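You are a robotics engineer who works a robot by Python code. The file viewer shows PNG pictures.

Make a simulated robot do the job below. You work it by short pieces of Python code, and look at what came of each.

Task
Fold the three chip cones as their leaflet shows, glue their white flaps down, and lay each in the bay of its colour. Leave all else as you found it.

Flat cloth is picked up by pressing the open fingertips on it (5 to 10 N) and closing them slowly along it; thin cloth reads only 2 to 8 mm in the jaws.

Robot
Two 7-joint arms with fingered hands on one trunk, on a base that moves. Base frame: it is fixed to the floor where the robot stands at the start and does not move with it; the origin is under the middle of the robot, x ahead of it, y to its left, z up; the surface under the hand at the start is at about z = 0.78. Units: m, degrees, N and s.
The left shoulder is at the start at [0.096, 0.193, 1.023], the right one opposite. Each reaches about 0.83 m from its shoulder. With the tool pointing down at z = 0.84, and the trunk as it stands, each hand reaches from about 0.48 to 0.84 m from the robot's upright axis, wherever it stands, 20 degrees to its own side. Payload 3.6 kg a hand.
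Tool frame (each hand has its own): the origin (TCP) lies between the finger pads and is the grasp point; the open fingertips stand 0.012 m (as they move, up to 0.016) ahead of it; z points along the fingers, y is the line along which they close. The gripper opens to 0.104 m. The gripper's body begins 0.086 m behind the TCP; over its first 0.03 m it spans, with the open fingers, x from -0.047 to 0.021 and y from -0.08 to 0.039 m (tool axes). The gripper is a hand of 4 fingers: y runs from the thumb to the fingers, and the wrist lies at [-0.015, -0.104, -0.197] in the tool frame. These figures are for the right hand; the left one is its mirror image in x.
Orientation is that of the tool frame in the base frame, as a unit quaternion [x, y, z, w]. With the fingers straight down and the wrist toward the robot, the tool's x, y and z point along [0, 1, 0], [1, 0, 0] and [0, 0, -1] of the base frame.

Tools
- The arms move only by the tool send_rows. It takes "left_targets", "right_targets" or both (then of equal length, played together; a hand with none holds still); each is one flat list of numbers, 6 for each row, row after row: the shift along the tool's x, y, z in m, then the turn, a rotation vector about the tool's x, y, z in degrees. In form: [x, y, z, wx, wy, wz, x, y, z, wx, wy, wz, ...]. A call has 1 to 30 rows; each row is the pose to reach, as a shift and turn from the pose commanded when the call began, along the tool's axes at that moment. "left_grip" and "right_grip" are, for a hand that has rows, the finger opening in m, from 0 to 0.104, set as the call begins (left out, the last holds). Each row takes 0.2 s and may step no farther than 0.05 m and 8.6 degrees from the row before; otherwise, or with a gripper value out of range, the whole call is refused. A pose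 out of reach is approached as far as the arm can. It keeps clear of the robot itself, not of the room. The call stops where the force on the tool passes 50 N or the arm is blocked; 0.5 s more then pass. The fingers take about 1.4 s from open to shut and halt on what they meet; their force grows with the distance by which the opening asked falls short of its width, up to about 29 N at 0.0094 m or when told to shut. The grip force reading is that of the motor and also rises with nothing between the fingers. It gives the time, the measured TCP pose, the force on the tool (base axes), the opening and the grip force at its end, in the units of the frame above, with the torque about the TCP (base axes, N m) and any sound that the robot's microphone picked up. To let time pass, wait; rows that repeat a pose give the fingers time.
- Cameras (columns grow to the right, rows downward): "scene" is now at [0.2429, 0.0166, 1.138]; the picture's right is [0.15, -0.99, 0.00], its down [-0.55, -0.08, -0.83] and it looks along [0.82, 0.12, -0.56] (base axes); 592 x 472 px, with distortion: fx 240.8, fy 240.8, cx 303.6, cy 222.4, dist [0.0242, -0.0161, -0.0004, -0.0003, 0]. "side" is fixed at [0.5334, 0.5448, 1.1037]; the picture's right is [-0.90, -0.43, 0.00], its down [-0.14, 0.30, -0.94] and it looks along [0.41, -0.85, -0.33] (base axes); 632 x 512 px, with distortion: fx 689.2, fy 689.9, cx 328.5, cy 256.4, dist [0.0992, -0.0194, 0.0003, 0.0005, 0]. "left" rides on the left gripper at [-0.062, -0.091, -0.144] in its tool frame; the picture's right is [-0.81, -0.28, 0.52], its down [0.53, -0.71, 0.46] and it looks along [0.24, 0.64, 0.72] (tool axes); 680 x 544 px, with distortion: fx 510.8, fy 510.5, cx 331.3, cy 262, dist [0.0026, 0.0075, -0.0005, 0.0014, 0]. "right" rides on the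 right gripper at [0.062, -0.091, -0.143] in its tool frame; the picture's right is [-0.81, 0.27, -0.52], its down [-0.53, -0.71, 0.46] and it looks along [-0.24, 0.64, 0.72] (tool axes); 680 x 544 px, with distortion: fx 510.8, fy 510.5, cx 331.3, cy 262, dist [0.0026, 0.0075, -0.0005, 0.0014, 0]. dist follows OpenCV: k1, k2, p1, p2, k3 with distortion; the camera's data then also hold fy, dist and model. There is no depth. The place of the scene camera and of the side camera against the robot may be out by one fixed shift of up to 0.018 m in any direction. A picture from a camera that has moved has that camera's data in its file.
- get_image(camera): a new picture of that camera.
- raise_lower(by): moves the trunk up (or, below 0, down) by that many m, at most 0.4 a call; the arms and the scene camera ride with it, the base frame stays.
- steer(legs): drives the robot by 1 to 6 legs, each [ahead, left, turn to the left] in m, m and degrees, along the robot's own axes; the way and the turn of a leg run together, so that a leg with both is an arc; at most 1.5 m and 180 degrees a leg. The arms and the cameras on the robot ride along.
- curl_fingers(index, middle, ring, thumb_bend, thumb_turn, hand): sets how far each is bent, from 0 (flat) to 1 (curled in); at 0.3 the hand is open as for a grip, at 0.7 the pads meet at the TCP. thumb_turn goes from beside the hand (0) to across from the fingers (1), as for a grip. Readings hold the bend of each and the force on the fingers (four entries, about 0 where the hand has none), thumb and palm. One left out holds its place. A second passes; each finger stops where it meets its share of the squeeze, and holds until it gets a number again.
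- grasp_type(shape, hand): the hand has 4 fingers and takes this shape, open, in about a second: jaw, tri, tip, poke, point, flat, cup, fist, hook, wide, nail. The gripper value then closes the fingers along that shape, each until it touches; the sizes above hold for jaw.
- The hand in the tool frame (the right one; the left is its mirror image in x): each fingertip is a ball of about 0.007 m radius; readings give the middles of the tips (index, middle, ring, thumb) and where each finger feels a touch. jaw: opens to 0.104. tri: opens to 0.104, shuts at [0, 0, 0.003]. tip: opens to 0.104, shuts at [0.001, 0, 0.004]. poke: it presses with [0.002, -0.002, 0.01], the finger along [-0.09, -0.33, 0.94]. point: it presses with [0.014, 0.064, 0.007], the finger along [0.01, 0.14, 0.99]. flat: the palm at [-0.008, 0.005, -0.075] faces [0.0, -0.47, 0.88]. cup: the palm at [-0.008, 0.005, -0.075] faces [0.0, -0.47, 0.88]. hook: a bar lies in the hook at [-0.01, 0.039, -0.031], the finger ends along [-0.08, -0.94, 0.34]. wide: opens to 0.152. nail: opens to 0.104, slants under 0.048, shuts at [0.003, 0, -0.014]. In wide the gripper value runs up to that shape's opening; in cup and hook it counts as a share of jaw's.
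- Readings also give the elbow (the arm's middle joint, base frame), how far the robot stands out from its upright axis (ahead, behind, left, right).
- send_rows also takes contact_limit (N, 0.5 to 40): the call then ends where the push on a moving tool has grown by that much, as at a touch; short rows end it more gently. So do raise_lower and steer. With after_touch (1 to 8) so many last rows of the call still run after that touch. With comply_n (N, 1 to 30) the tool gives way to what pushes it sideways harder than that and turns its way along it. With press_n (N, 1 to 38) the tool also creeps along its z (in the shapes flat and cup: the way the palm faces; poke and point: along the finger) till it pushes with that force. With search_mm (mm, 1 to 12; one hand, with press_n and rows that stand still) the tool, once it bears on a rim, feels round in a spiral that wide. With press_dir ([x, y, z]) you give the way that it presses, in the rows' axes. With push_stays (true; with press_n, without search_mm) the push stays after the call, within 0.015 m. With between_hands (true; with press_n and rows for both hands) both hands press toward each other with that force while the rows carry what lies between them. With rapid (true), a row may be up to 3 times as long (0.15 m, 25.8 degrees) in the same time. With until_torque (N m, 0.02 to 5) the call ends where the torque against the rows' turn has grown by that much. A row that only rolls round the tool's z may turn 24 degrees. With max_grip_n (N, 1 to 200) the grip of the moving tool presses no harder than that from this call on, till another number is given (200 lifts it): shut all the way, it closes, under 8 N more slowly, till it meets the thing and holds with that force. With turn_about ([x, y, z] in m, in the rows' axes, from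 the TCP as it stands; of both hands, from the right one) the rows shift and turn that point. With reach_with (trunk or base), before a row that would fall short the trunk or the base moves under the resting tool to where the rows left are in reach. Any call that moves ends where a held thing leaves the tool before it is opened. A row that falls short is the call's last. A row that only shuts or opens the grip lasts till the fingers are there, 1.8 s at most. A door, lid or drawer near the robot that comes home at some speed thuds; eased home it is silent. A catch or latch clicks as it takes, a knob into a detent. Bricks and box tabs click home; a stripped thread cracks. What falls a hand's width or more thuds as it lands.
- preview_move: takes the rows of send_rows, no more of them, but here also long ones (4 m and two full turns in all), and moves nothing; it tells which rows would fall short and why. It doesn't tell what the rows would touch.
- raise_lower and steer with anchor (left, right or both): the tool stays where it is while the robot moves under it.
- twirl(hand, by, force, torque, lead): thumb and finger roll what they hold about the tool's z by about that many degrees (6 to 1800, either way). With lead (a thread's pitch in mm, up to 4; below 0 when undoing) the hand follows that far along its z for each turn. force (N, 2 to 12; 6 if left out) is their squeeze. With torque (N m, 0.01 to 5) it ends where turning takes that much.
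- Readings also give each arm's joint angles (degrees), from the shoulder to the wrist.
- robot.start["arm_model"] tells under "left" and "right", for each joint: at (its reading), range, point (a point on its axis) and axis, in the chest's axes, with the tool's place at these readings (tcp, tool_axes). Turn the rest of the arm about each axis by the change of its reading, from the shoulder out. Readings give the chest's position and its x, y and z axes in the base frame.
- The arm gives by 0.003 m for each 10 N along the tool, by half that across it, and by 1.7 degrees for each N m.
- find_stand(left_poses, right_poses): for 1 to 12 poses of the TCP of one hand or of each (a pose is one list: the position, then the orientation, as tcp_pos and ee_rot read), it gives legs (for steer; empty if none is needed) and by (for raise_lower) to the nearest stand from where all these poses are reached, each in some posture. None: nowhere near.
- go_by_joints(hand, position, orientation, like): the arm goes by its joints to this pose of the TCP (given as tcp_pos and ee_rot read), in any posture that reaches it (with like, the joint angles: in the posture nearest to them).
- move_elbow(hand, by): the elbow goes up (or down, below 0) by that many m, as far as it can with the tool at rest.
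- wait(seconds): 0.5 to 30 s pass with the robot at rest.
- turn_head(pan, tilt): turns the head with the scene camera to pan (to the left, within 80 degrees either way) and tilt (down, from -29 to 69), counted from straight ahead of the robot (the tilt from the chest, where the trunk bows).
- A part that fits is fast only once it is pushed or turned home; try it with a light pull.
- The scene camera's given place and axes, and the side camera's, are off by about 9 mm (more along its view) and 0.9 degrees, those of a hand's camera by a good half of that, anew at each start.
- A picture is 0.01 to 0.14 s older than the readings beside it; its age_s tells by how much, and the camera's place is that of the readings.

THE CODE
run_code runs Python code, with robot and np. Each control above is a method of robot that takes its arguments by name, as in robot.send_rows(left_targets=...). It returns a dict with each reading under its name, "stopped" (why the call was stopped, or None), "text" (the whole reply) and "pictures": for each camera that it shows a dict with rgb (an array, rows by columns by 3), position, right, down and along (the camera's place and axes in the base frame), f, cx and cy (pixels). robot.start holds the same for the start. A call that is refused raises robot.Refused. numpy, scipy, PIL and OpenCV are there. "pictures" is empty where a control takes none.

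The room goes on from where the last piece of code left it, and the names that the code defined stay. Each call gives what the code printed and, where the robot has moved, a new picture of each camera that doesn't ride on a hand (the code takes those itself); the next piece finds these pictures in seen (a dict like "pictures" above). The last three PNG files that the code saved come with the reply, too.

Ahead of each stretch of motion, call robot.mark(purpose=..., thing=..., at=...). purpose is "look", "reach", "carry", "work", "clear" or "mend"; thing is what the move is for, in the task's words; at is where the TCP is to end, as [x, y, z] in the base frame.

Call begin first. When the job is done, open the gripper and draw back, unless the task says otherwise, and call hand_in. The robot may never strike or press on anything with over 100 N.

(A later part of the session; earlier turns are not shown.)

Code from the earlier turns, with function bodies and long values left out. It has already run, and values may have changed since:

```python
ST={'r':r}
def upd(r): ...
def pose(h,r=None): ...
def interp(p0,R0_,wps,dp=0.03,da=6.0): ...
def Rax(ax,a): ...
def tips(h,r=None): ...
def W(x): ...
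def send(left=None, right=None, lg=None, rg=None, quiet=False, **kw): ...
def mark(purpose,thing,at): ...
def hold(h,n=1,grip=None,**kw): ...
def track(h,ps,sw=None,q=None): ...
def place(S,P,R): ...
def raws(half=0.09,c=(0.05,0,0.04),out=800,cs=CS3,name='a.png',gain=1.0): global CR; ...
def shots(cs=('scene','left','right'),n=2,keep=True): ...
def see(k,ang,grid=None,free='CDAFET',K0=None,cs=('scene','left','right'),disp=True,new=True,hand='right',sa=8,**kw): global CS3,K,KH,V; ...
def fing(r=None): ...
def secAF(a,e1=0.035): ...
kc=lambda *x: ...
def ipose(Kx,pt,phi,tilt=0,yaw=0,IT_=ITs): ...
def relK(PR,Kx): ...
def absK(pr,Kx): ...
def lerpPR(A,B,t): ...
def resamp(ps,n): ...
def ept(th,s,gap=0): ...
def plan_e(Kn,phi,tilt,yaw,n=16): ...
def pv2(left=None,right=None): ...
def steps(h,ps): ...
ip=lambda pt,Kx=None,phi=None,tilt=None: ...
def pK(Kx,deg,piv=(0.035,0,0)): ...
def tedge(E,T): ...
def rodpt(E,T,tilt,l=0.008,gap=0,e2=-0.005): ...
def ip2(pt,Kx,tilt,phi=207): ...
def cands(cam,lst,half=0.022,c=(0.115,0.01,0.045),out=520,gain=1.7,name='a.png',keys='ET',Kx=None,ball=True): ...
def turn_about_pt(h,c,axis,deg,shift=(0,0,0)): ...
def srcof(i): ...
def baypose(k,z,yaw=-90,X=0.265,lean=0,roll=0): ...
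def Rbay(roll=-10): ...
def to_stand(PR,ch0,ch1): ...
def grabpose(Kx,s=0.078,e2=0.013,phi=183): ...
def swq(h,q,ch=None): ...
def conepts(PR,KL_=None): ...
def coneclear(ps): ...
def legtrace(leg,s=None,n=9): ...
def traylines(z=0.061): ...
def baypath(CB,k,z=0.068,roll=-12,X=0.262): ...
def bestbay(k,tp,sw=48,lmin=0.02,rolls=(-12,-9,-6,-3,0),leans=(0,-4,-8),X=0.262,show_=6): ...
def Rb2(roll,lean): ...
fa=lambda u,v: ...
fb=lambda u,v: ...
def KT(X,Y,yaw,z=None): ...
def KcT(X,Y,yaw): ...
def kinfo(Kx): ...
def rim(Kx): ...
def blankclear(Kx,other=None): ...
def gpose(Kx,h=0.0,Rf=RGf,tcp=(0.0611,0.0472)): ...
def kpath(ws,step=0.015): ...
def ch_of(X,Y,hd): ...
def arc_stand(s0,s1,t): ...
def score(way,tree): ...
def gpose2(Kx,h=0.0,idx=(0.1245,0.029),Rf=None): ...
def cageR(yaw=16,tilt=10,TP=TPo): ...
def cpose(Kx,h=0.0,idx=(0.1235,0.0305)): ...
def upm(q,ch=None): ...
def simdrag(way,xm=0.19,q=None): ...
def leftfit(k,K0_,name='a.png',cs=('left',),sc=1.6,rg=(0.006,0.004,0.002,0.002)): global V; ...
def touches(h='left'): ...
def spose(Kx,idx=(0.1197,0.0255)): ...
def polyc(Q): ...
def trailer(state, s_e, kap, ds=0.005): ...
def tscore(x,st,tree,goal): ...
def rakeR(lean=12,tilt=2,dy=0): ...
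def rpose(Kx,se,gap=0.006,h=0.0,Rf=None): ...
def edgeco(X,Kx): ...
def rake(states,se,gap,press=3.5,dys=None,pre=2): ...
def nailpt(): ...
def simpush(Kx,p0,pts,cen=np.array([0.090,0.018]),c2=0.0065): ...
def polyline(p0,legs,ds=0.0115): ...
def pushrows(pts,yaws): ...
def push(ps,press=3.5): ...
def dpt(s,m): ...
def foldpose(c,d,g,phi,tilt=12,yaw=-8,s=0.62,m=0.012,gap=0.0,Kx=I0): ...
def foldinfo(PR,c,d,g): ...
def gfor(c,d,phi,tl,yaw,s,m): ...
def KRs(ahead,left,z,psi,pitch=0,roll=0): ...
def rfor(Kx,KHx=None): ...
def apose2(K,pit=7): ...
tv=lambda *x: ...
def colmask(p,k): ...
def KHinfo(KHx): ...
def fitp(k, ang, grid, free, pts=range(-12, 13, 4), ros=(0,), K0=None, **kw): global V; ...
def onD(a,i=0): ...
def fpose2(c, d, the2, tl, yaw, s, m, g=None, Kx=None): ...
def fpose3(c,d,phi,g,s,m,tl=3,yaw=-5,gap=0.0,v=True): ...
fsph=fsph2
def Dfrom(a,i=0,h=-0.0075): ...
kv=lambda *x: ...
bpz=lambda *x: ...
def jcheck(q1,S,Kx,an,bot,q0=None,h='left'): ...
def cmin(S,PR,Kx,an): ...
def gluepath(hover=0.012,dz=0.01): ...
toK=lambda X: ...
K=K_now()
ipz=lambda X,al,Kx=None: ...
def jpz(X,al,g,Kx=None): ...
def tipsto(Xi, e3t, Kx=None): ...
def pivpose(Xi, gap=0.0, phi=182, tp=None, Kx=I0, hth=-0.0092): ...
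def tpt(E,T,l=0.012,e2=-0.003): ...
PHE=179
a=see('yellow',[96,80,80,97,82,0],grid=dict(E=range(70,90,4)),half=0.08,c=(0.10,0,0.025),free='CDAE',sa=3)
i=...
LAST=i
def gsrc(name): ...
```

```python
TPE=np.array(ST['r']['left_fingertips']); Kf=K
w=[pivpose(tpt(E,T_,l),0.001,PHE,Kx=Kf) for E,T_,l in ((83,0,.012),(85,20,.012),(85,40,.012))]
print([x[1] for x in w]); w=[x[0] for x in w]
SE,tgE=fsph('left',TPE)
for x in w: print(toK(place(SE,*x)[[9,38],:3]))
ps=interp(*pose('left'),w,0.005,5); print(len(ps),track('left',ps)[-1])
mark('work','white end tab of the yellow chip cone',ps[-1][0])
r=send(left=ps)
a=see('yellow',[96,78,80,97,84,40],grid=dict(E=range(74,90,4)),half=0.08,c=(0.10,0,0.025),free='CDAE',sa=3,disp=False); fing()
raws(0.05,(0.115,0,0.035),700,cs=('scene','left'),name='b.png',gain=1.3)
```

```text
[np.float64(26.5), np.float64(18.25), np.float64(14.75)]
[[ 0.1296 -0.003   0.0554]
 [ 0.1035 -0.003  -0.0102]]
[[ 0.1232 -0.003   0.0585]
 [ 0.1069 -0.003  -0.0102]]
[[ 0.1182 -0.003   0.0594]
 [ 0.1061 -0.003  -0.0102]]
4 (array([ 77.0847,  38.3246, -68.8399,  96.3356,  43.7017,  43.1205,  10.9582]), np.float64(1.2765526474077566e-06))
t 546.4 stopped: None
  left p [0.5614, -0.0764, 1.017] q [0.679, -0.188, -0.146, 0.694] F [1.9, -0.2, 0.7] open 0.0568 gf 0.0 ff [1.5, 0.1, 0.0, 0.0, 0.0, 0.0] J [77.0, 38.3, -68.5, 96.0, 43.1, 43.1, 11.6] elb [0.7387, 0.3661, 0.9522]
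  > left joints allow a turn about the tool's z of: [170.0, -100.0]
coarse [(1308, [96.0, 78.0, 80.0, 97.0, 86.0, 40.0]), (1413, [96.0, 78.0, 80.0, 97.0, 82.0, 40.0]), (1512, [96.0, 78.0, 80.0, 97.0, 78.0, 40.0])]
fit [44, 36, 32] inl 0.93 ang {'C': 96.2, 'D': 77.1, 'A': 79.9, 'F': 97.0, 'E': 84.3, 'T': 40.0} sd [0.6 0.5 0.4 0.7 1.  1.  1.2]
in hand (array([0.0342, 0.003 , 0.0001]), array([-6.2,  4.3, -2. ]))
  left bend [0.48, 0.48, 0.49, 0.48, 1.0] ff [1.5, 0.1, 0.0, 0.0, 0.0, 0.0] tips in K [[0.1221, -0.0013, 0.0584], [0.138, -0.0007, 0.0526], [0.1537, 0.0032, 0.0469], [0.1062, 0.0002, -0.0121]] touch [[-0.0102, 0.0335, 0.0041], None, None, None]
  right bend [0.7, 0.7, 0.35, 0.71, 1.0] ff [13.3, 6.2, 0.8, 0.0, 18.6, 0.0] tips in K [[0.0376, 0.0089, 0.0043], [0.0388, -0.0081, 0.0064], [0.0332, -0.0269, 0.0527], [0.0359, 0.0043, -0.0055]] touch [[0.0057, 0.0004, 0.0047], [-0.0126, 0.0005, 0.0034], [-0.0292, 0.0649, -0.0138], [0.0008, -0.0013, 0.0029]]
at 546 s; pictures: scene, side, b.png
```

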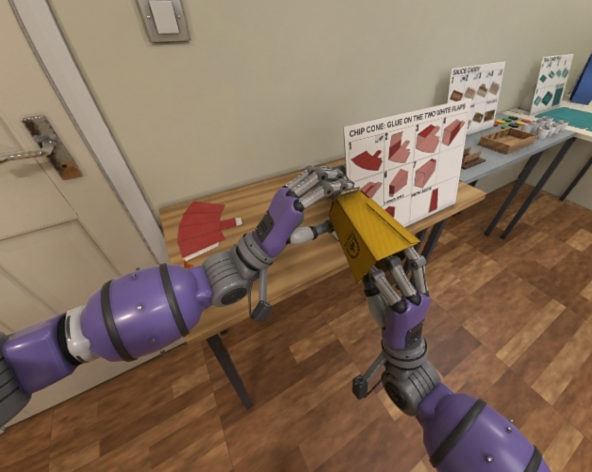

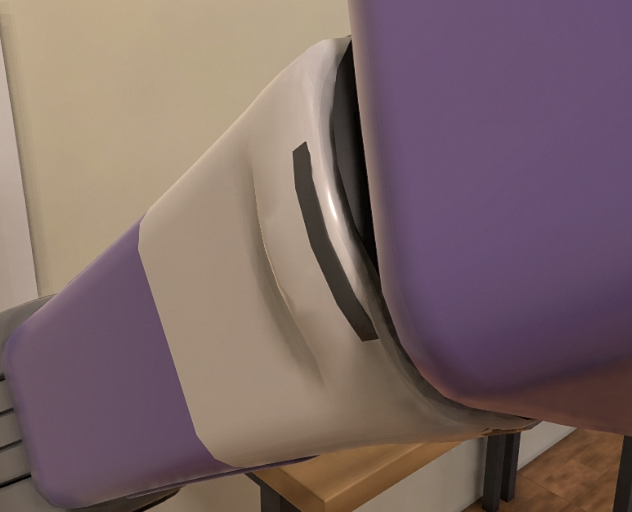

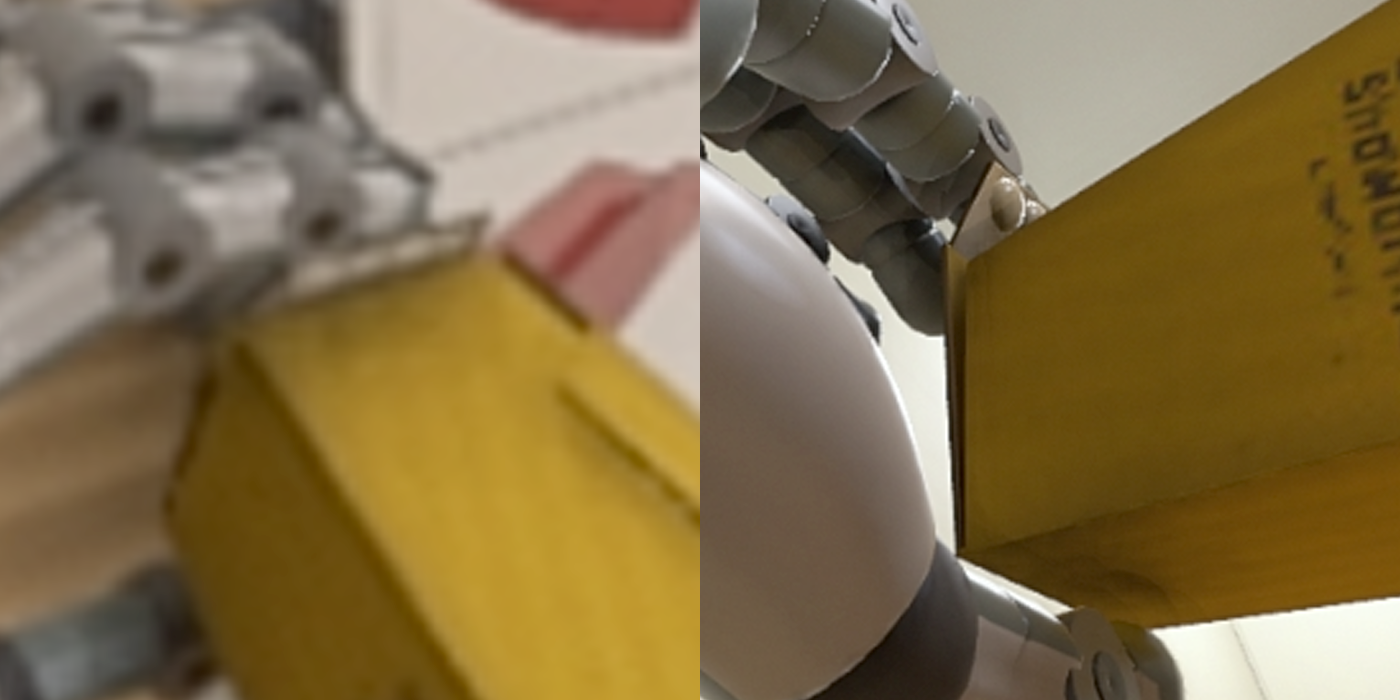

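```python
TPE=np.array(ST['r']['left_fingertips']); Kf=K
w=[pivpose(X,0.0005,PHE,Kx=Kf) for X in ((0.117,-0.003,0.0592),(0.1120,-0.003,0.0590))]
print([x[1] for x in w]); w=[x[0] for x in w]
for x in w: print(toK(place(SE,*x)[[9,38],:3]))
ps=interp(*pose('left'),w,0.004,4); print(len(ps))
mark('work','white end tab of the yellow chip cone',ps[-1][0])
r=send(left=ps)
a=see('yellow',[96,78,80,97,84,55],grid=None,half=0.08,c=(0.10,0,0.025),free='CDAE',sa=3,disp=False); fing()
raws(0.05,(0.115,0,0.035),700,cs=('scene','left'),name='b.png',gain=1.3)
```

```text
[np.float64(22.0), np.float64(22.5)]
[[ 0.1159 -0.0022  0.0578]
 [ 0.0951 -0.0023 -0.0097]]
[[ 0.1109 -0.0022  0.0576]
 [ 0.0895 -0.0023 -0.0097]]
5
t 547.6 stopped: None
  left p [0.5477, -0.0739, 1.0141] q [0.683, -0.16, -0.182, 0.689] F [-0.1, 0.4, -0.3] open 0.0558 gf 0.1 ff [0.0, 0.3, 0.0, 0.1, 0.1, 0.0] J [74.5, 37.4, -68.3, 98.5, 47.9, 42.0, 9.3] elb [0.7346, 0.3687, 0.9412]
  > left joints allow a turn about the tool's z of: [170.0, -90.0]
fit [40, 29, 23] inl 0.94 ang {'C': 97.1, 'D': 78.6, 'A': 80.1, 'F': 97.0, 'E': 84.2, 'T': 55.0} sd [0.7 0.5 0.5 0.6 0.9 0.9 1.8]
in hand (array([ 0.0339,  0.0016, -0.0023]), array([-6.9,  5.7,  0.6]))
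  left bend [0.49, 0.48, 0.49, 0.48, 1.0] ff [0.0, 0.3, 0.0, 0.1, 0.1, 0.0] tips in K [[0.1088, -0.0043, 0.0594], [0.1245, -0.003, 0.0548], [0.1398, 0.0003, 0.0478], [0.0897, -0.0062, -0.0084]] touch [None, [0.0047, 0.0322, 0.0042], None, None]
  right bend [0.7, 0.7, 0.35, 0.71, 1.0] ff [13.2, 5.5, 0.0, 0.1, 19.1, 0.1] tips in K [[0.0371, 0.0077, 0.0017], [0.0385, -0.0092, 0.0046], [0.032, -0.0258, 0.0516], [0.0357, 0.0027, -0.008]] touch [[0.006, 0.0001, 0.0041], [-0.0121, 0.0008, 0.0035], None, [0.0012, -0.0006, 0.0025]]
at 548 s; pictures: scene, side, b.png
```

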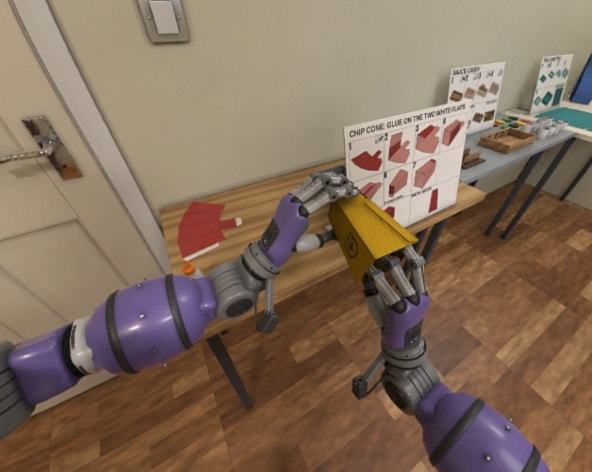

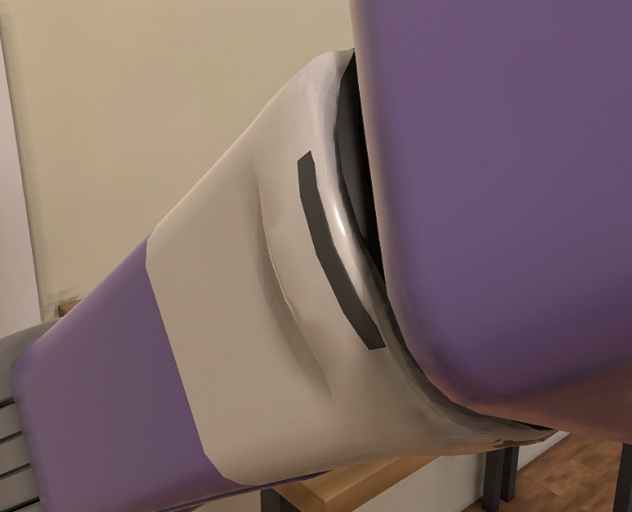

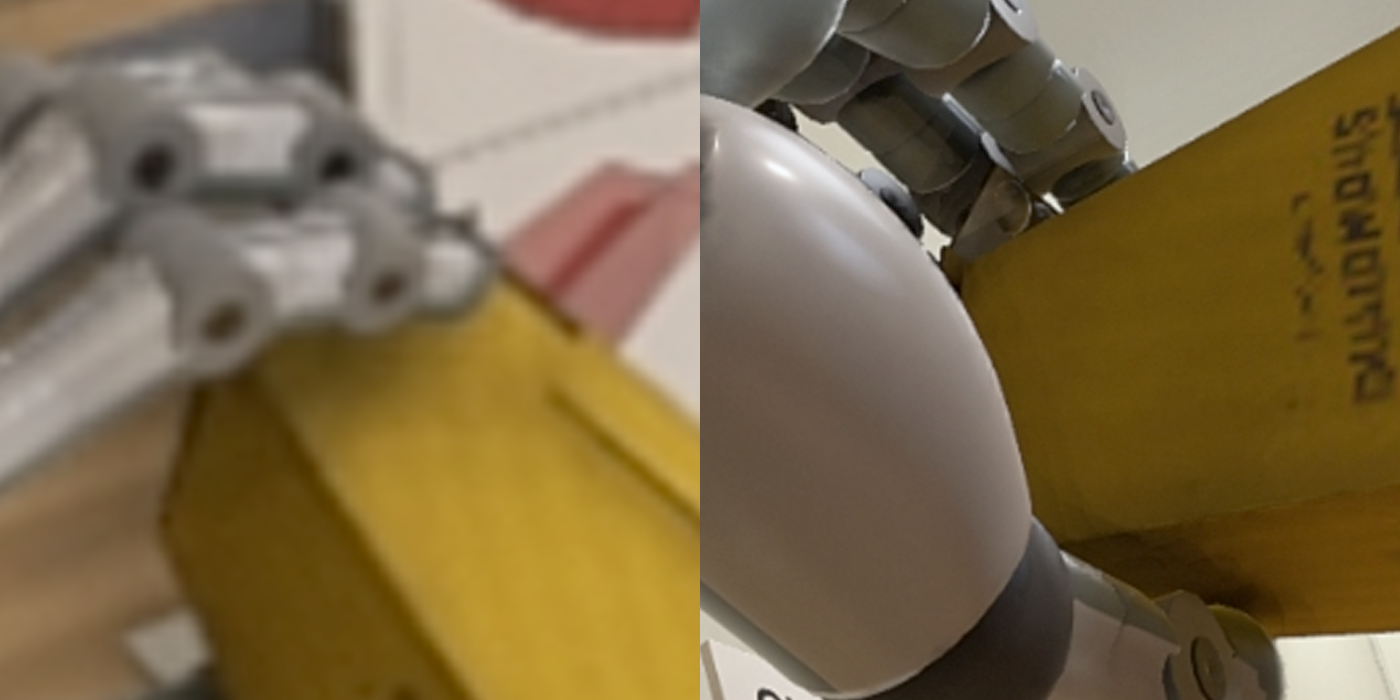

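```python
mark('mend','white end tab of the yellow chip cone',pose('left')[0]+kv(-0.009,0,0.001))
r=upd(robot.curl_fingers(hand='left',index=0.39)); fing()
P,R=pose('left'); ps=[(P+kv(-0.003,0.0005,0.0005),R),(P+kv(-0.006,0.001,0.0008),R),(P+kv(-0.009,0.0015,0.0008),R)]
r=send(left=ps)
a=see('yellow',[96,78,80,97,84,55],grid=None,half=0.08,c=(0.10,0,0.025),free='CDAE',sa=3,disp=False); fing()
raws(0.04,(0.115,0,0.04),700,cs=('scene','left'),name='b.png',gain=1.4)
```

```text
left bend [0.39, 0.48, 0.49, 0.48, 1.0] ff [0.0, 0.4, 0.0, 0.0, 0.1, 0.0] tips in K [[0.113, -0.0017, 0.0712], [0.1246, -0.0022, 0.0543], [0.1399, 0.0012, 0.0474], [0.0896, -0.0053, -0.0088]] touch [None, [0.0058, 0.0323, 0.004], None, None]
  right bend [0.7, 0.7, 0.35, 0.71, 1.0] ff [13.1, 5.7, 0.0, 0.1, 19.0, 0.1] tips in K [[0.037, 0.0077, 0.0017], [0.0384, -0.0091, 0.0047], [0.0319, -0.0257, 0.0517], [0.0355, 0.0027, -0.0079]] touch [[0.0056, 0.0002, 0.0035], [-0.0125, 0.0013, 0.0039], None, [0.001, -0.0006, 0.0034]]
t 549.4 stopped: None
  left p [0.5407, -0.0681, 1.012] q [0.684, -0.16, -0.182, 0.688] F [2.1, -1.6, 1.8] open 0.0684 gf 1.7 ff [0.0, 2.2, 0.0, 0.0, 0.1, 0.0] J [73.1, 37.6, -67.9, 100.4, 48.1, 41.3, 7.6] elb [0.7318, 0.3715, 0.9443]
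  > left joints allow a turn about the tool's z of: [170.0, -90.0]
fit [43, 29, 20] inl 0.92 ang {'C': 95.9, 'D': 77.5, 'A': 80.7, 'F': 97.0, 'E': 83.5, 'T': 55.0} sd [0.6 0.5 0.4 0.7 1.  1.  1. ]
in hand (array([0.0322, 0.0042, 0.0012]), array([-5.6,  2.9, -3.1]))
  left bend [0.39, 0.47, 0.49, 0.48, 1.0] ff [0.0, 2.2, 0.0, 0.0, 0.1, 0.0] tips in K [[0.1078, -0.0059, 0.0695], [0.1195, -0.0055, 0.0532], [0.1336, -0.0021, 0.0446], [0.0795, -0.0042, -0.0086]] touch [None, [0.0085, 0.0332, 0.0038], None, None]
  right bend [0.7, 0.7, 0.35, 0.71, 1.0] ff [13.0, 6.4, 0.8, 0.0, 19.3, 0.0] tips in K [[0.0357, 0.01, 0.0054], [0.0368, -0.0071, 0.0072], [0.0322, -0.0267, 0.0532], [0.0336, 0.0056, -0.0044]] touch [[0.0061, 0.0005, 0.0042], [-0.0116, 0.0014, 0.0038], [-0.0291, 0.0648, -0.0137], [0.0004, -0.001, 0.0029]]
at 549 s; pictures: scene, side, b.png
```

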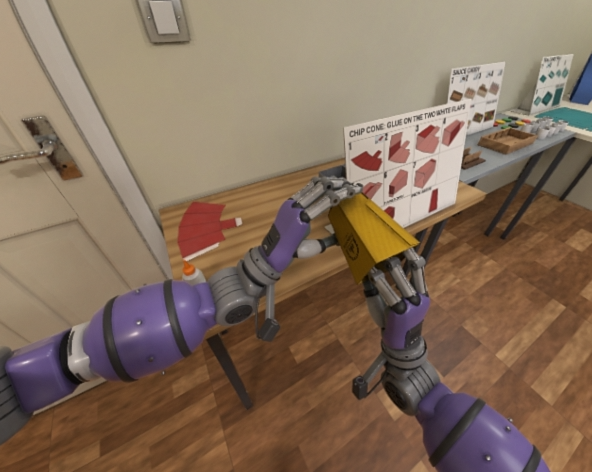

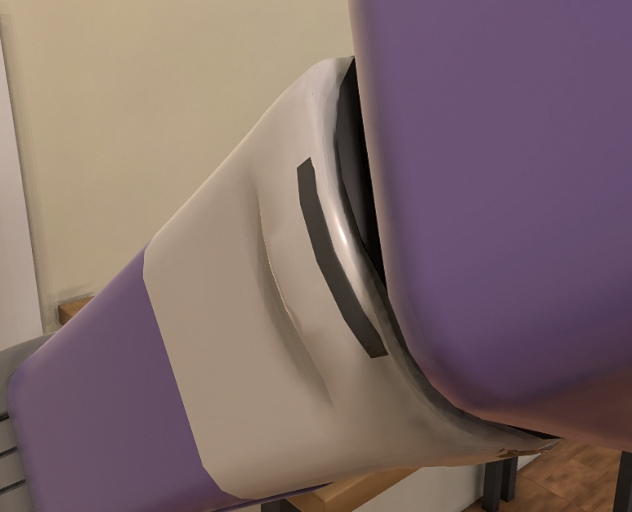

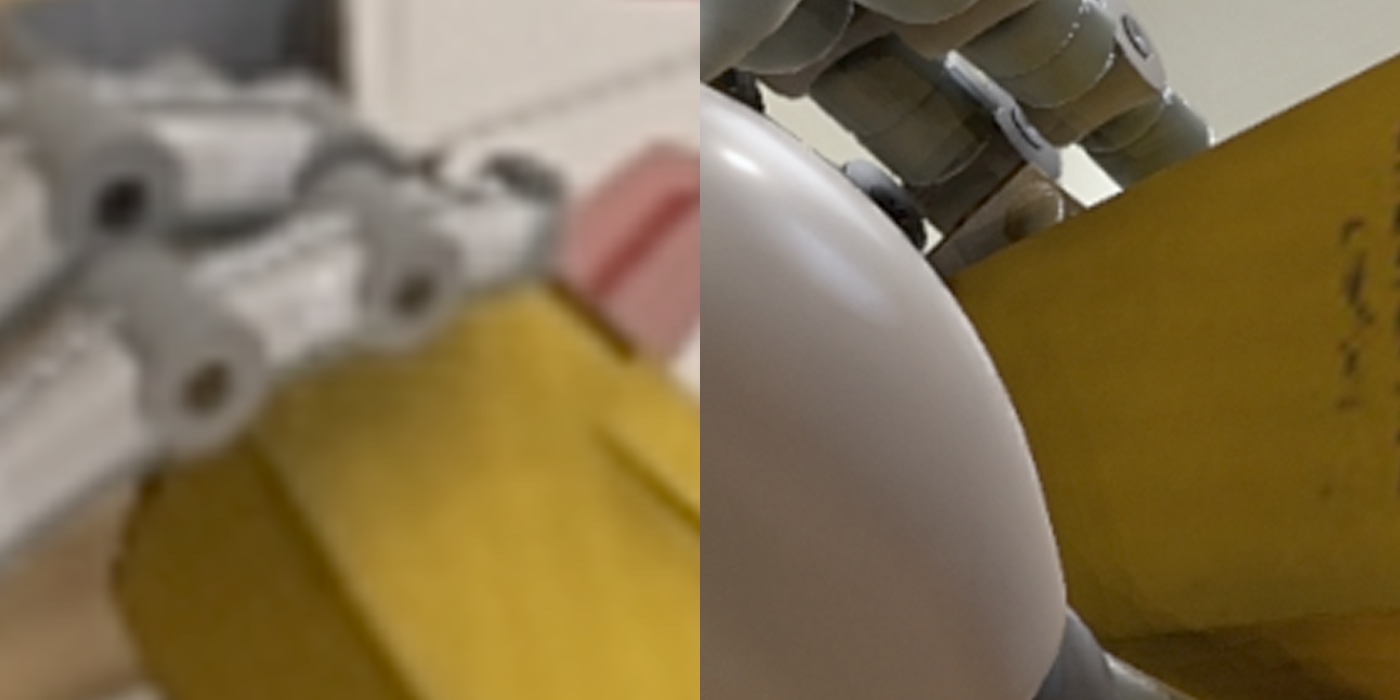

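```python
def midmove(d1,d3,dt,f=1):
    # shift left fingertip f by (d1,d3) in the cone frame, the thumb's height by dt
    P,R=pose('left'); T=tips('left'); i,t=(T[f]-K[0])@K[1],(T[3]-K[0])@K[1]
    ang=np.degrees((dt-d3)/(i[0]-t[0])); M=K[1]@Rax([0,1,0],ang)@K[1].T
    return T[f]+M@(P-T[f])+K[1]@np.array([d1,0,d3]),M@R
ps=[midmove(-0.003,-0.0002,0.0003),midmove(-0.006,-0.0008,0.0006)]
print([toK(x[0]+np.array(ST['r']['left_fingertips'])@x[1].T)[[1,3]] for x in ps])
mark('work','white end tab of the yellow chip cone',ps[-1][0])
r=send(left=ps)
a=see('yellow',[96,78,80,97,84,70],grid=None,half=0.08,c=(0.10,0,0.025),free='CDAE',sa=3,disp=False); fing()
raws(0.04,(0.115,0,0.04),700,cs=('scene','left'),name='b.png',gain=1.4)
```

```text
[array([[ 0.1165, -0.0055,  0.053 ],
       [ 0.0757, -0.0042, -0.0083]]), array([[ 0.1135, -0.0055,  0.0524],
       [ 0.0714, -0.0042, -0.008 ]])]
t 550.3 stopped: None
  left p [0.5347, -0.0637, 1.0112] q [0.687, -0.143, -0.194, 0.686] F [1.4, -1.3, -0.7] open 0.0689 gf 0.8 ff [0.1, 1.0, 0.0, 0.0, 0.7, 0.0] J [71.1, 37.3, -66.9, 102.0, 49.9, 40.3, 6.3] elb [0.7268, 0.3756, 0.9336]
  > left joints allow a turn about the tool's z of: [180.0, -90.0]
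fit [42, 41, 18] inl 0.87 ang {'C': 95.4, 'D': 78.2, 'A': 81.3, 'F': 97.0, 'E': 84.3, 'T': 70.0} sd [0.6 0.4 0.5 0.7 1.  0.9 0.9]
in hand (array([ 0.0339,  0.0037, -0.0004]), array([-5.5,  5.9, -2. ]))
  left bend [0.39, 0.47, 0.49, 0.47, 1.0] ff [0.1, 1.0, 0.0, 0.0, 0.7, 0.0] tips in K [[0.0999, -0.0038, 0.0729], [0.1113, -0.0033, 0.0579], [0.126, -0.0002, 0.0482], [0.073, -0.0033, -0.0061]] touch [None, [0.0099, 0.0315, 0.0033], None, [-0.002, -0.0304, 0.0033]]
  right bend [0.7, 0.7, 0.35, 0.71, 1.0] ff [13.2, 5.7, 0.0, 0.0, 19.0, 0.0] tips in K [[0.0373, 0.0095, 0.0039], [0.0382, -0.0075, 0.006], [0.0312, -0.0263, 0.0521], [0.0357, 0.005, -0.006]] touch [[0.0059, 0.0001, 0.004], [-0.0118, 0.0001, 0.0036], None, [0.0017, -0.0009, 0.0034]]
at 550 s; pictures: scene, side, b.png
```

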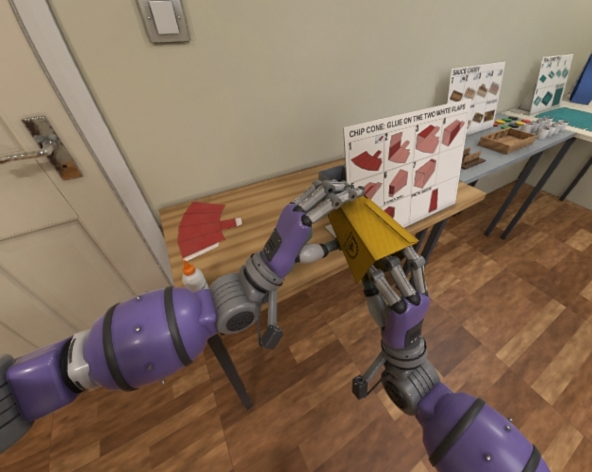

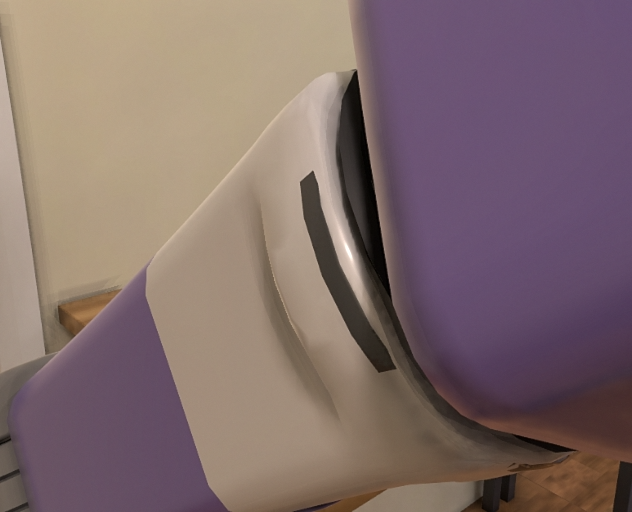

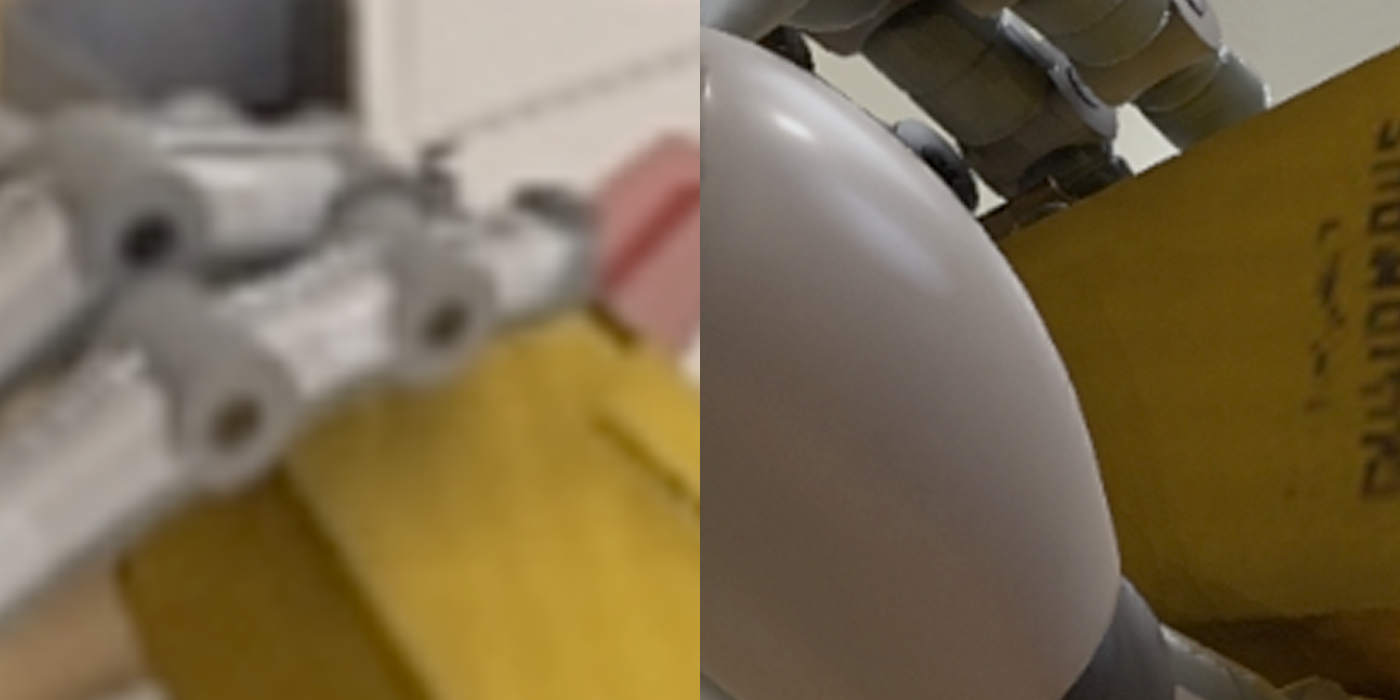

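```python
ps=[midmove(0.0003,-0.0012,0.0004),midmove(0.0005,-0.0024,0.0008)]
mark('work','white end tab of the yellow chip cone',ps[-1][0])
r=send(left=ps)
a=see('yellow',[96,78,80,97,84,80],grid=None,half=0.08,c=(0.10,0,0.025),free='CDAE',sa=3,disp=False); fing()
raws(0.04,(0.115,0,0.04),700,cs=('scene','left'),name='b.png',gain=1.4)
```

```text
t 551.1 stopped: None
  left p [0.5333, -0.0645, 1.0081] q [0.69, -0.116, -0.222, 0.679] F [2.3, -0.8, -0.1] open 0.0691 gf 1.3 ff [0.0, 1.2, 0.6, 0.0, 1.6, 0.1] J [68.9, 36.6, -65.4, 103.2, 53.0, 39.1, 5.7] elb [0.7205, 0.3829, 0.925]
  > left joints allow a turn about the tool's z of: [170.0, -90.0]
fit [42, 24, 18] inl 0.9 ang {'C': 95.2, 'D': 77.4, 'A': 80.0, 'F': 97.0, 'E': 78.3, 'T': 80.0} sd [0.6 0.4 0.5 0.7 1.1 1.  1.4]
in hand (array([0.0351, 0.0037, 0.0006]), array([-6. ,  7.1, -1.7]))
  left bend [0.39, 0.47, 0.48, 0.47, 1.0] ff [0.0, 1.2, 0.6, 0.0, 1.6, 0.1] tips in K [[0.1017, -0.0039, 0.0716], [0.1122, -0.0034, 0.056], [0.1277, 0.0003, 0.0464], [0.0704, -0.0045, -0.0057]] touch [None, [0.0119, 0.0318, 0.0045], [0.0243, 0.0312, 0.0002], [-0.0016, -0.0314, 0.0038]]
  right bend [0.7, 0.7, 0.35, 0.71, 1.0] ff [13.2, 6.1, 0.0, 0.0, 19.0, 0.0] tips in K [[0.0383, 0.0096, 0.0049], [0.0394, -0.0075, 0.0071], [0.0315, -0.0259, 0.0532], [0.037, 0.005, -0.005]] touch [[0.0053, -0.0007, 0.0038], [-0.0111, 0.0016, 0.0035], None, [0.0009, -0.001, 0.0027]]
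at 551 s; pictures: scene, side, b.png
```

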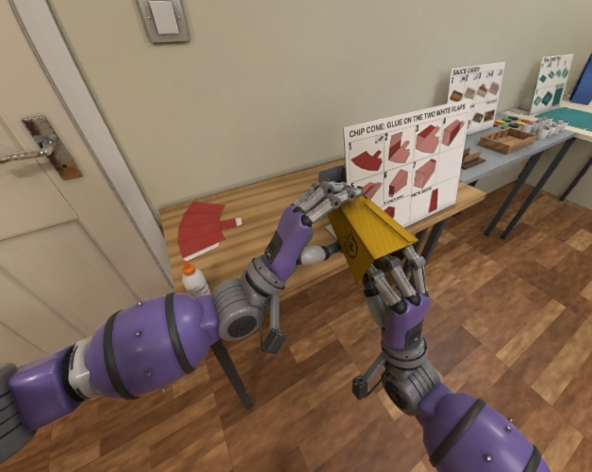

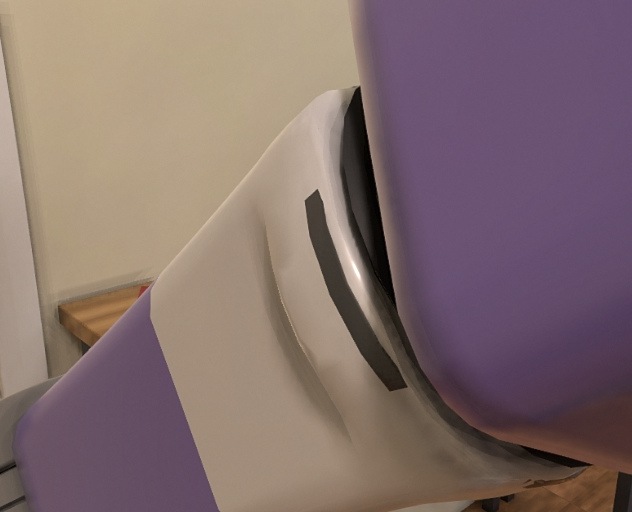

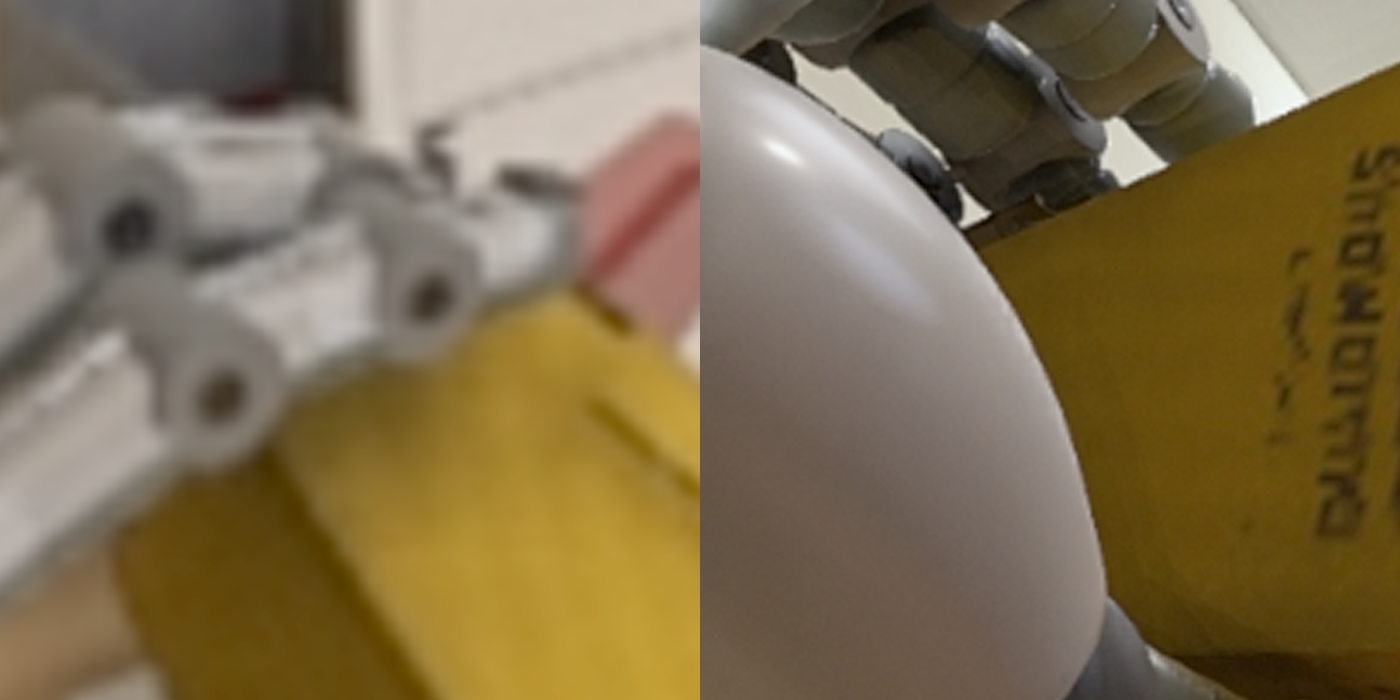

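```python
P,R=pose('left'); ps=[(P+kv(-0.0006,0,0.001),R),(P+kv(-0.0012,0,0.002),R)]
mark('work','white end tab of the yellow chip cone',ps[-1][0])
r=send(left=ps)
a=see('yellow',[96,78,80,97,84,80],grid=None,half=0.08,c=(0.10,0,0.025),free='CDA',sa=3,disp=False); fing()
raws(0.03,(0.112,0.005,0.045),700,cs=('scene','left'),name='b.png',gain=1.6)
```

```text
t 551.8 stopped: None
  left p [0.5323, -0.0624, 1.0096] q [0.69, -0.116, -0.22, 0.679] F [2.4, -1.7, -0.1] open 0.0704 gf 1.7 ff [0.0, 1.1, 0.4, 0.1, 2.2, 0.0] J [68.8, 36.6, -65.1, 103.7, 53.2, 38.7, 5.3] elb [0.7205, 0.3829, 0.925]
  > left joints allow a turn about the tool's z of: [170.0, -90.0]
fit [41, 39, 17] inl 0.87 ang {'C': 96.2, 'D': 78.1, 'A': 81.3, 'F': 97.0, 'E': 84.0, 'T': 80.0} sd [0.5 0.4 0.4 0.6 0.9 0.8]
in hand (array([0.0329, 0.0041, 0.0002]), array([-6.4,  5.3, -3.8]))
  left bend [0.39, 0.47, 0.48, 0.46, 1.0] ff [0.0, 1.1, 0.4, 0.1, 2.2, 0.0] tips in K [[0.1004, -0.0041, 0.0705], [0.1104, -0.0031, 0.0547], [0.1256, 0.0012, 0.0448], [0.0674, -0.0021, -0.0082]] touch [None, [0.0111, 0.0317, 0.0036], [0.0239, 0.0319, 0.0003], [-0.0012, -0.0318, 0.0033]]
  right bend [0.7, 0.7, 0.35, 0.71, 1.0] ff [13.4, 6.4, 0.1, 0.0, 18.8, 0.1] tips in K [[0.0362, 0.0098, 0.0046], [0.0375, -0.0072, 0.0062], [0.0311, -0.0274, 0.0518], [0.0346, 0.0056, -0.0054]] touch [[0.0058, -0.0005, 0.0039], [-0.0119, 0.0003, 0.0039], None, [0.0011, -0.0014, 0.0033]]
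at 552 s; pictures: scene, side, b.png
```

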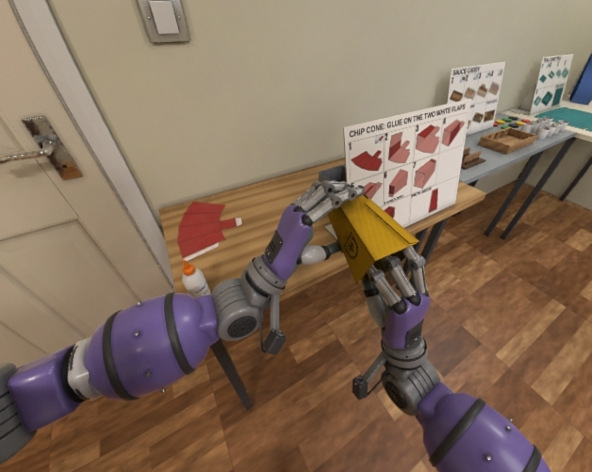

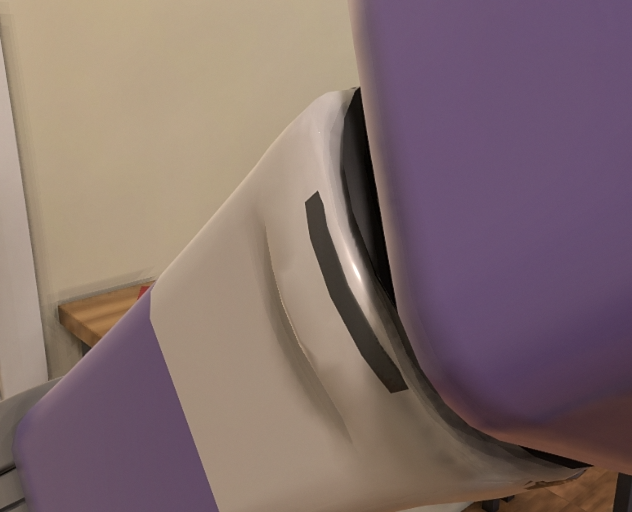

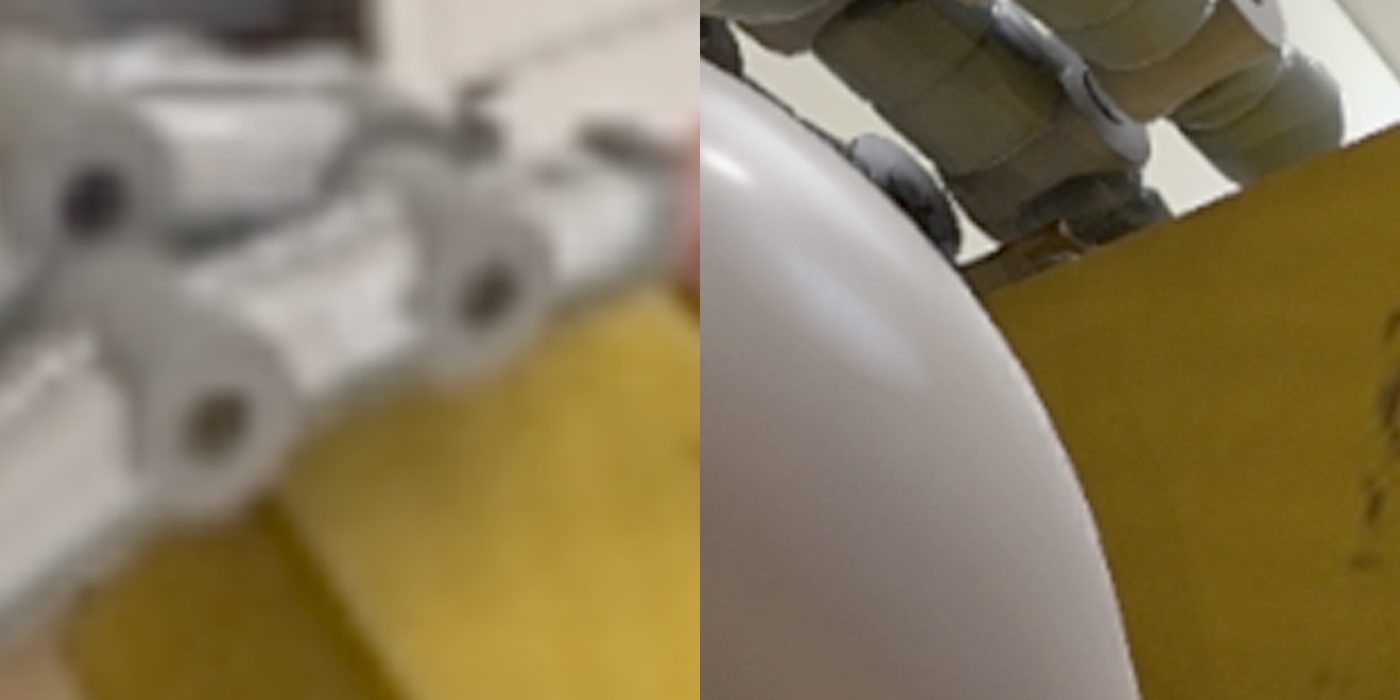

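```python
mark('work','white end tab of the yellow chip cone',pose('left')[0])
hold('left',1,max_grip_n=5)
r=upd(robot.curl_fingers(hand='left',thumb_bend=0.64)); print(r['time_s'])
a=see('yellow',[96,78,80,97,84,80],grid=None,half=0.08,c=(0.10,0,0.025),free='CDA',sa=3,disp=False); fing()
raws(0.03,(0.112,0.005,0.045),700,cs=('scene','left'),name='b.png',gain=1.6)
```

```text
t 552.1 stopped: None
  left p [0.5322, -0.0623, 1.0094] q [0.69, -0.117, -0.221, 0.679] F [2.4, -1.1, -0.3] open 0.0704 gf 2.5 ff [0.1, 1.1, 0.5, 0.0, 2.2, 0.0] J [68.8, 36.5, -65.1, 103.7, 53.1, 38.7, 5.3] elb [0.7205, 0.3829, 0.925]
  > left joints allow a turn about the tool's z of: [170.0, -90.0]
553.0
fit [43, 39, 15] inl 0.89 ang {'C': 96.0, 'D': 78.3, 'A': 81.5, 'F': 97.0, 'E': 84.0, 'T': 80.0} sd [0.5 0.4 0.3 0.6 0.9 0.8]
in hand (array([ 0.0322,  0.0034, -0.0006]), array([-6.2,  5.2, -3.6]))
  left bend [0.39, 0.47, 0.48, 0.44, 1.0] ff [0.0, 1.2, 1.0, 0.0, 3.7, 0.1] tips in K [[0.1003, -0.0047, 0.0693], [0.1103, -0.0037, 0.0534], [0.1254, 0.0005, 0.0434], [0.067, -0.0042, -0.0071]] touch [None, [0.0103, 0.0316, 0.0044], [0.0241, 0.0321, 0.0001], [-0.0011, -0.03, 0.0029]]
  right bend [0.7, 0.7, 0.35, 0.71, 1.0] ff [13.5, 6.5, 0.2, 0.0, 18.4, 0.0] tips in K [[0.0355, 0.0092, 0.0038], [0.0367, -0.0079, 0.0054], [0.0304, -0.0279, 0.0511], [0.035, 0.0038, -0.0066]] touch [[0.0056, -0.0003, 0.0047], [-0.0124, 0.0006, 0.0038], None, [0.0006, -0.0007, 0.003]]
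at 553 s; pictures: scene, side, b.png
```

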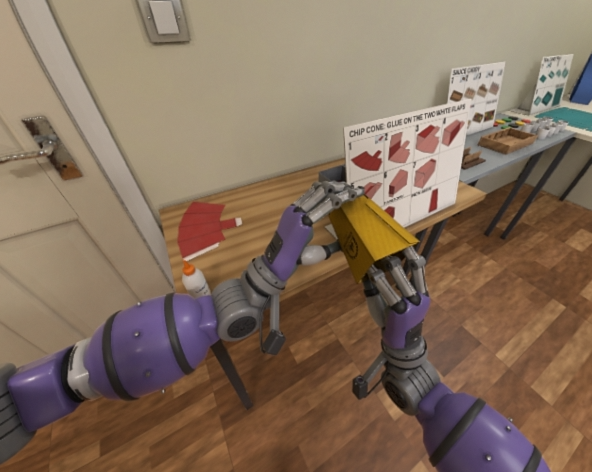

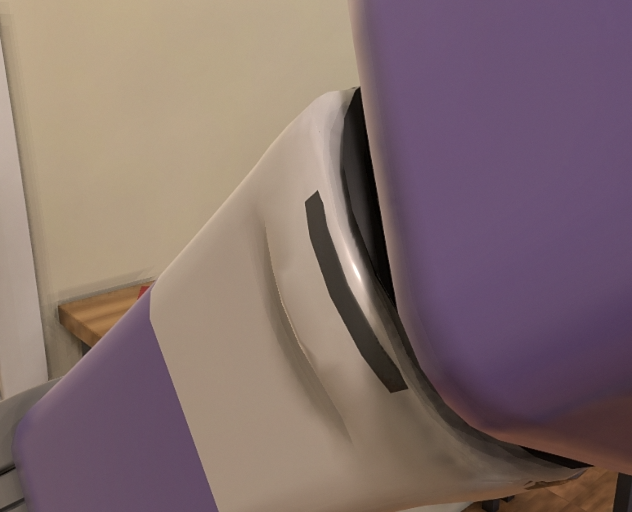

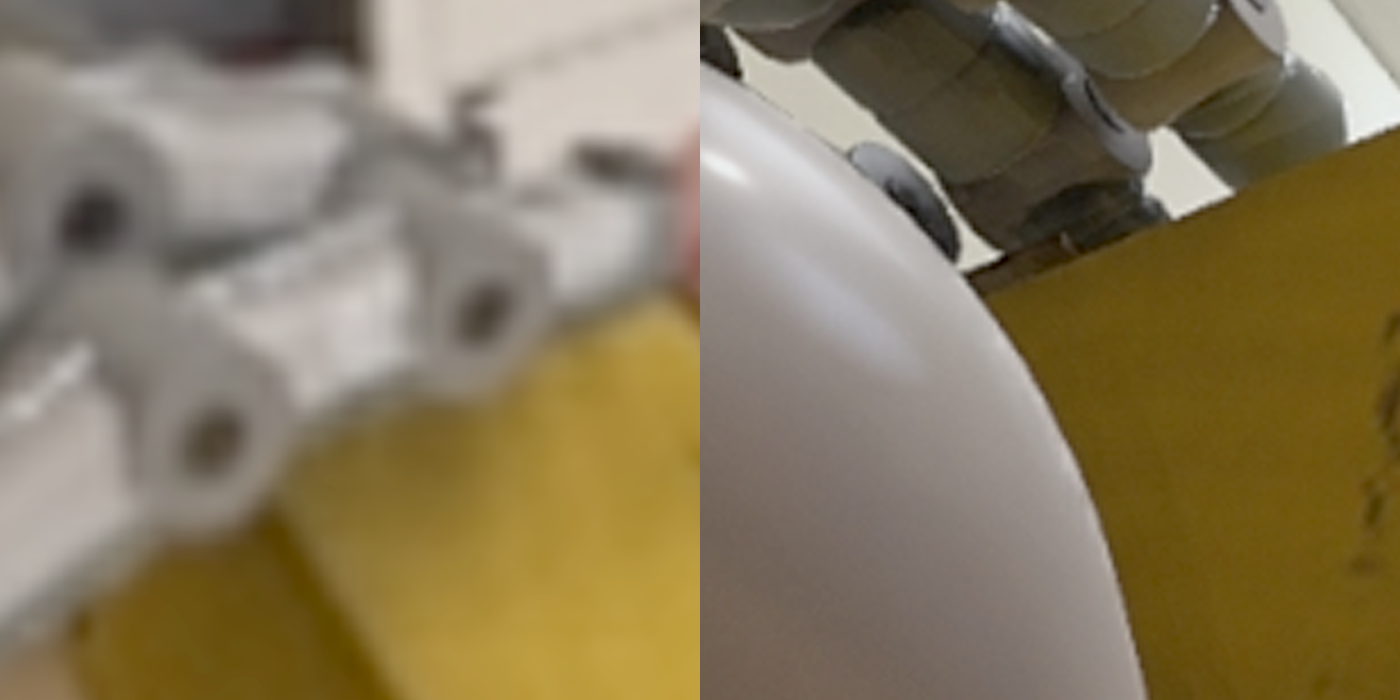

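```python
def rollmid(ang,d1,d3,f=1):
    P,R=pose('left'); T=tips('left'); M=K[1]@Rax([0,1,0],ang)@K[1].T
    return T[f]+M@(P-T[f])+K[1]@np.array([d1,0,d3]),M@R
ps=[rollmid(-18*t,0.0,-0.002*t) for t in np.linspace(0,1,9)[1:]]
print(toK(ps[-1][0]+np.array(ST['r']['left_fingertips'])@ps[-1][1].T),track('left',ps)[-1])
mark('work','white end tab of the yellow chip cone',ps[-1][0])
r=send(left=ps+ps[-1:]*2)
a=see('yellow',[96,78,80,97,84,80],grid=None,half=0.08,c=(0.10,0,0.025),free='CDA',sa=3,disp=False); fing()
raws(0.03,(0.112,0.005,0.045),700,cs=('scene','left'),name='b.png',gain=1.6)
```

```text
[[ 0.0959 -0.0047  0.0635]
 [ 0.1103 -0.0037  0.0514]
 [ 0.1278  0.0005  0.0466]
 [ 0.0878 -0.0042 -0.0195]] (array([ 76.8059,  37.8497, -70.9893,  95.5495,  39.4516,  46.2626,   7.9394]), np.float64(0.00011894536104726689))
t 555.5 stopped: None
  left p [0.5423, -0.0702, 1.0048] q [0.663, -0.222, -0.115, 0.705] F [0.3, -0.4, -0.7] open 0.0593 gf 1.8 ff [0.1, 1.1, 0.0, 0.0, 1.9, 0.1] J [76.4, 37.4, -70.5, 95.3, 39.1, 46.0, 8.3] elb [0.7398, 0.3634, 0.9473]
  > left joints allow a turn about the tool's z of: [160.0, -110.0]
fit [39, 31, 19] inl 0.91 ang {'C': 94.9, 'D': 78.9, 'A': 81.8, 'F': 97.0, 'E': 84.0, 'T': 80.0} sd [0.6 0.5 0.5 0.7 1.  1. ]
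in hand (array([0.0312, 0.0037, 0.0001]), array([-7.2,  4.3, -2.4]))
  left bend [0.39, 0.47, 0.49, 0.6, 1.0] ff [0.1, 1.1, 0.0, 0.0, 1.9, 0.1] tips in K [[0.0956, -0.0033, 0.0648], [0.11, -0.0038, 0.0508], [0.1258, 0.0012, 0.0468], [0.0858, -0.0056, -0.0085]] touch [None, [0.0101, 0.0316, 0.0034], None, [-0.0022, -0.0215, 0.0054]]
  right bend [0.7, 0.7, 0.35, 0.71, 1.0] ff [13.4, 5.6, 0.0, 0.1, 18.4, 0.0] tips in K [[0.0345, 0.0096, 0.0043], [0.036, -0.0074, 0.0063], [0.0306, -0.0265, 0.0524], [0.0339, 0.004, -0.0059]] touch [[0.0055, 0.0002, 0.0041], [-0.0125, 0.0011, 0.0032], None, [0.0007, -0.001, 0.0031]]
at 556 s; pictures: scene, side, b.png
```

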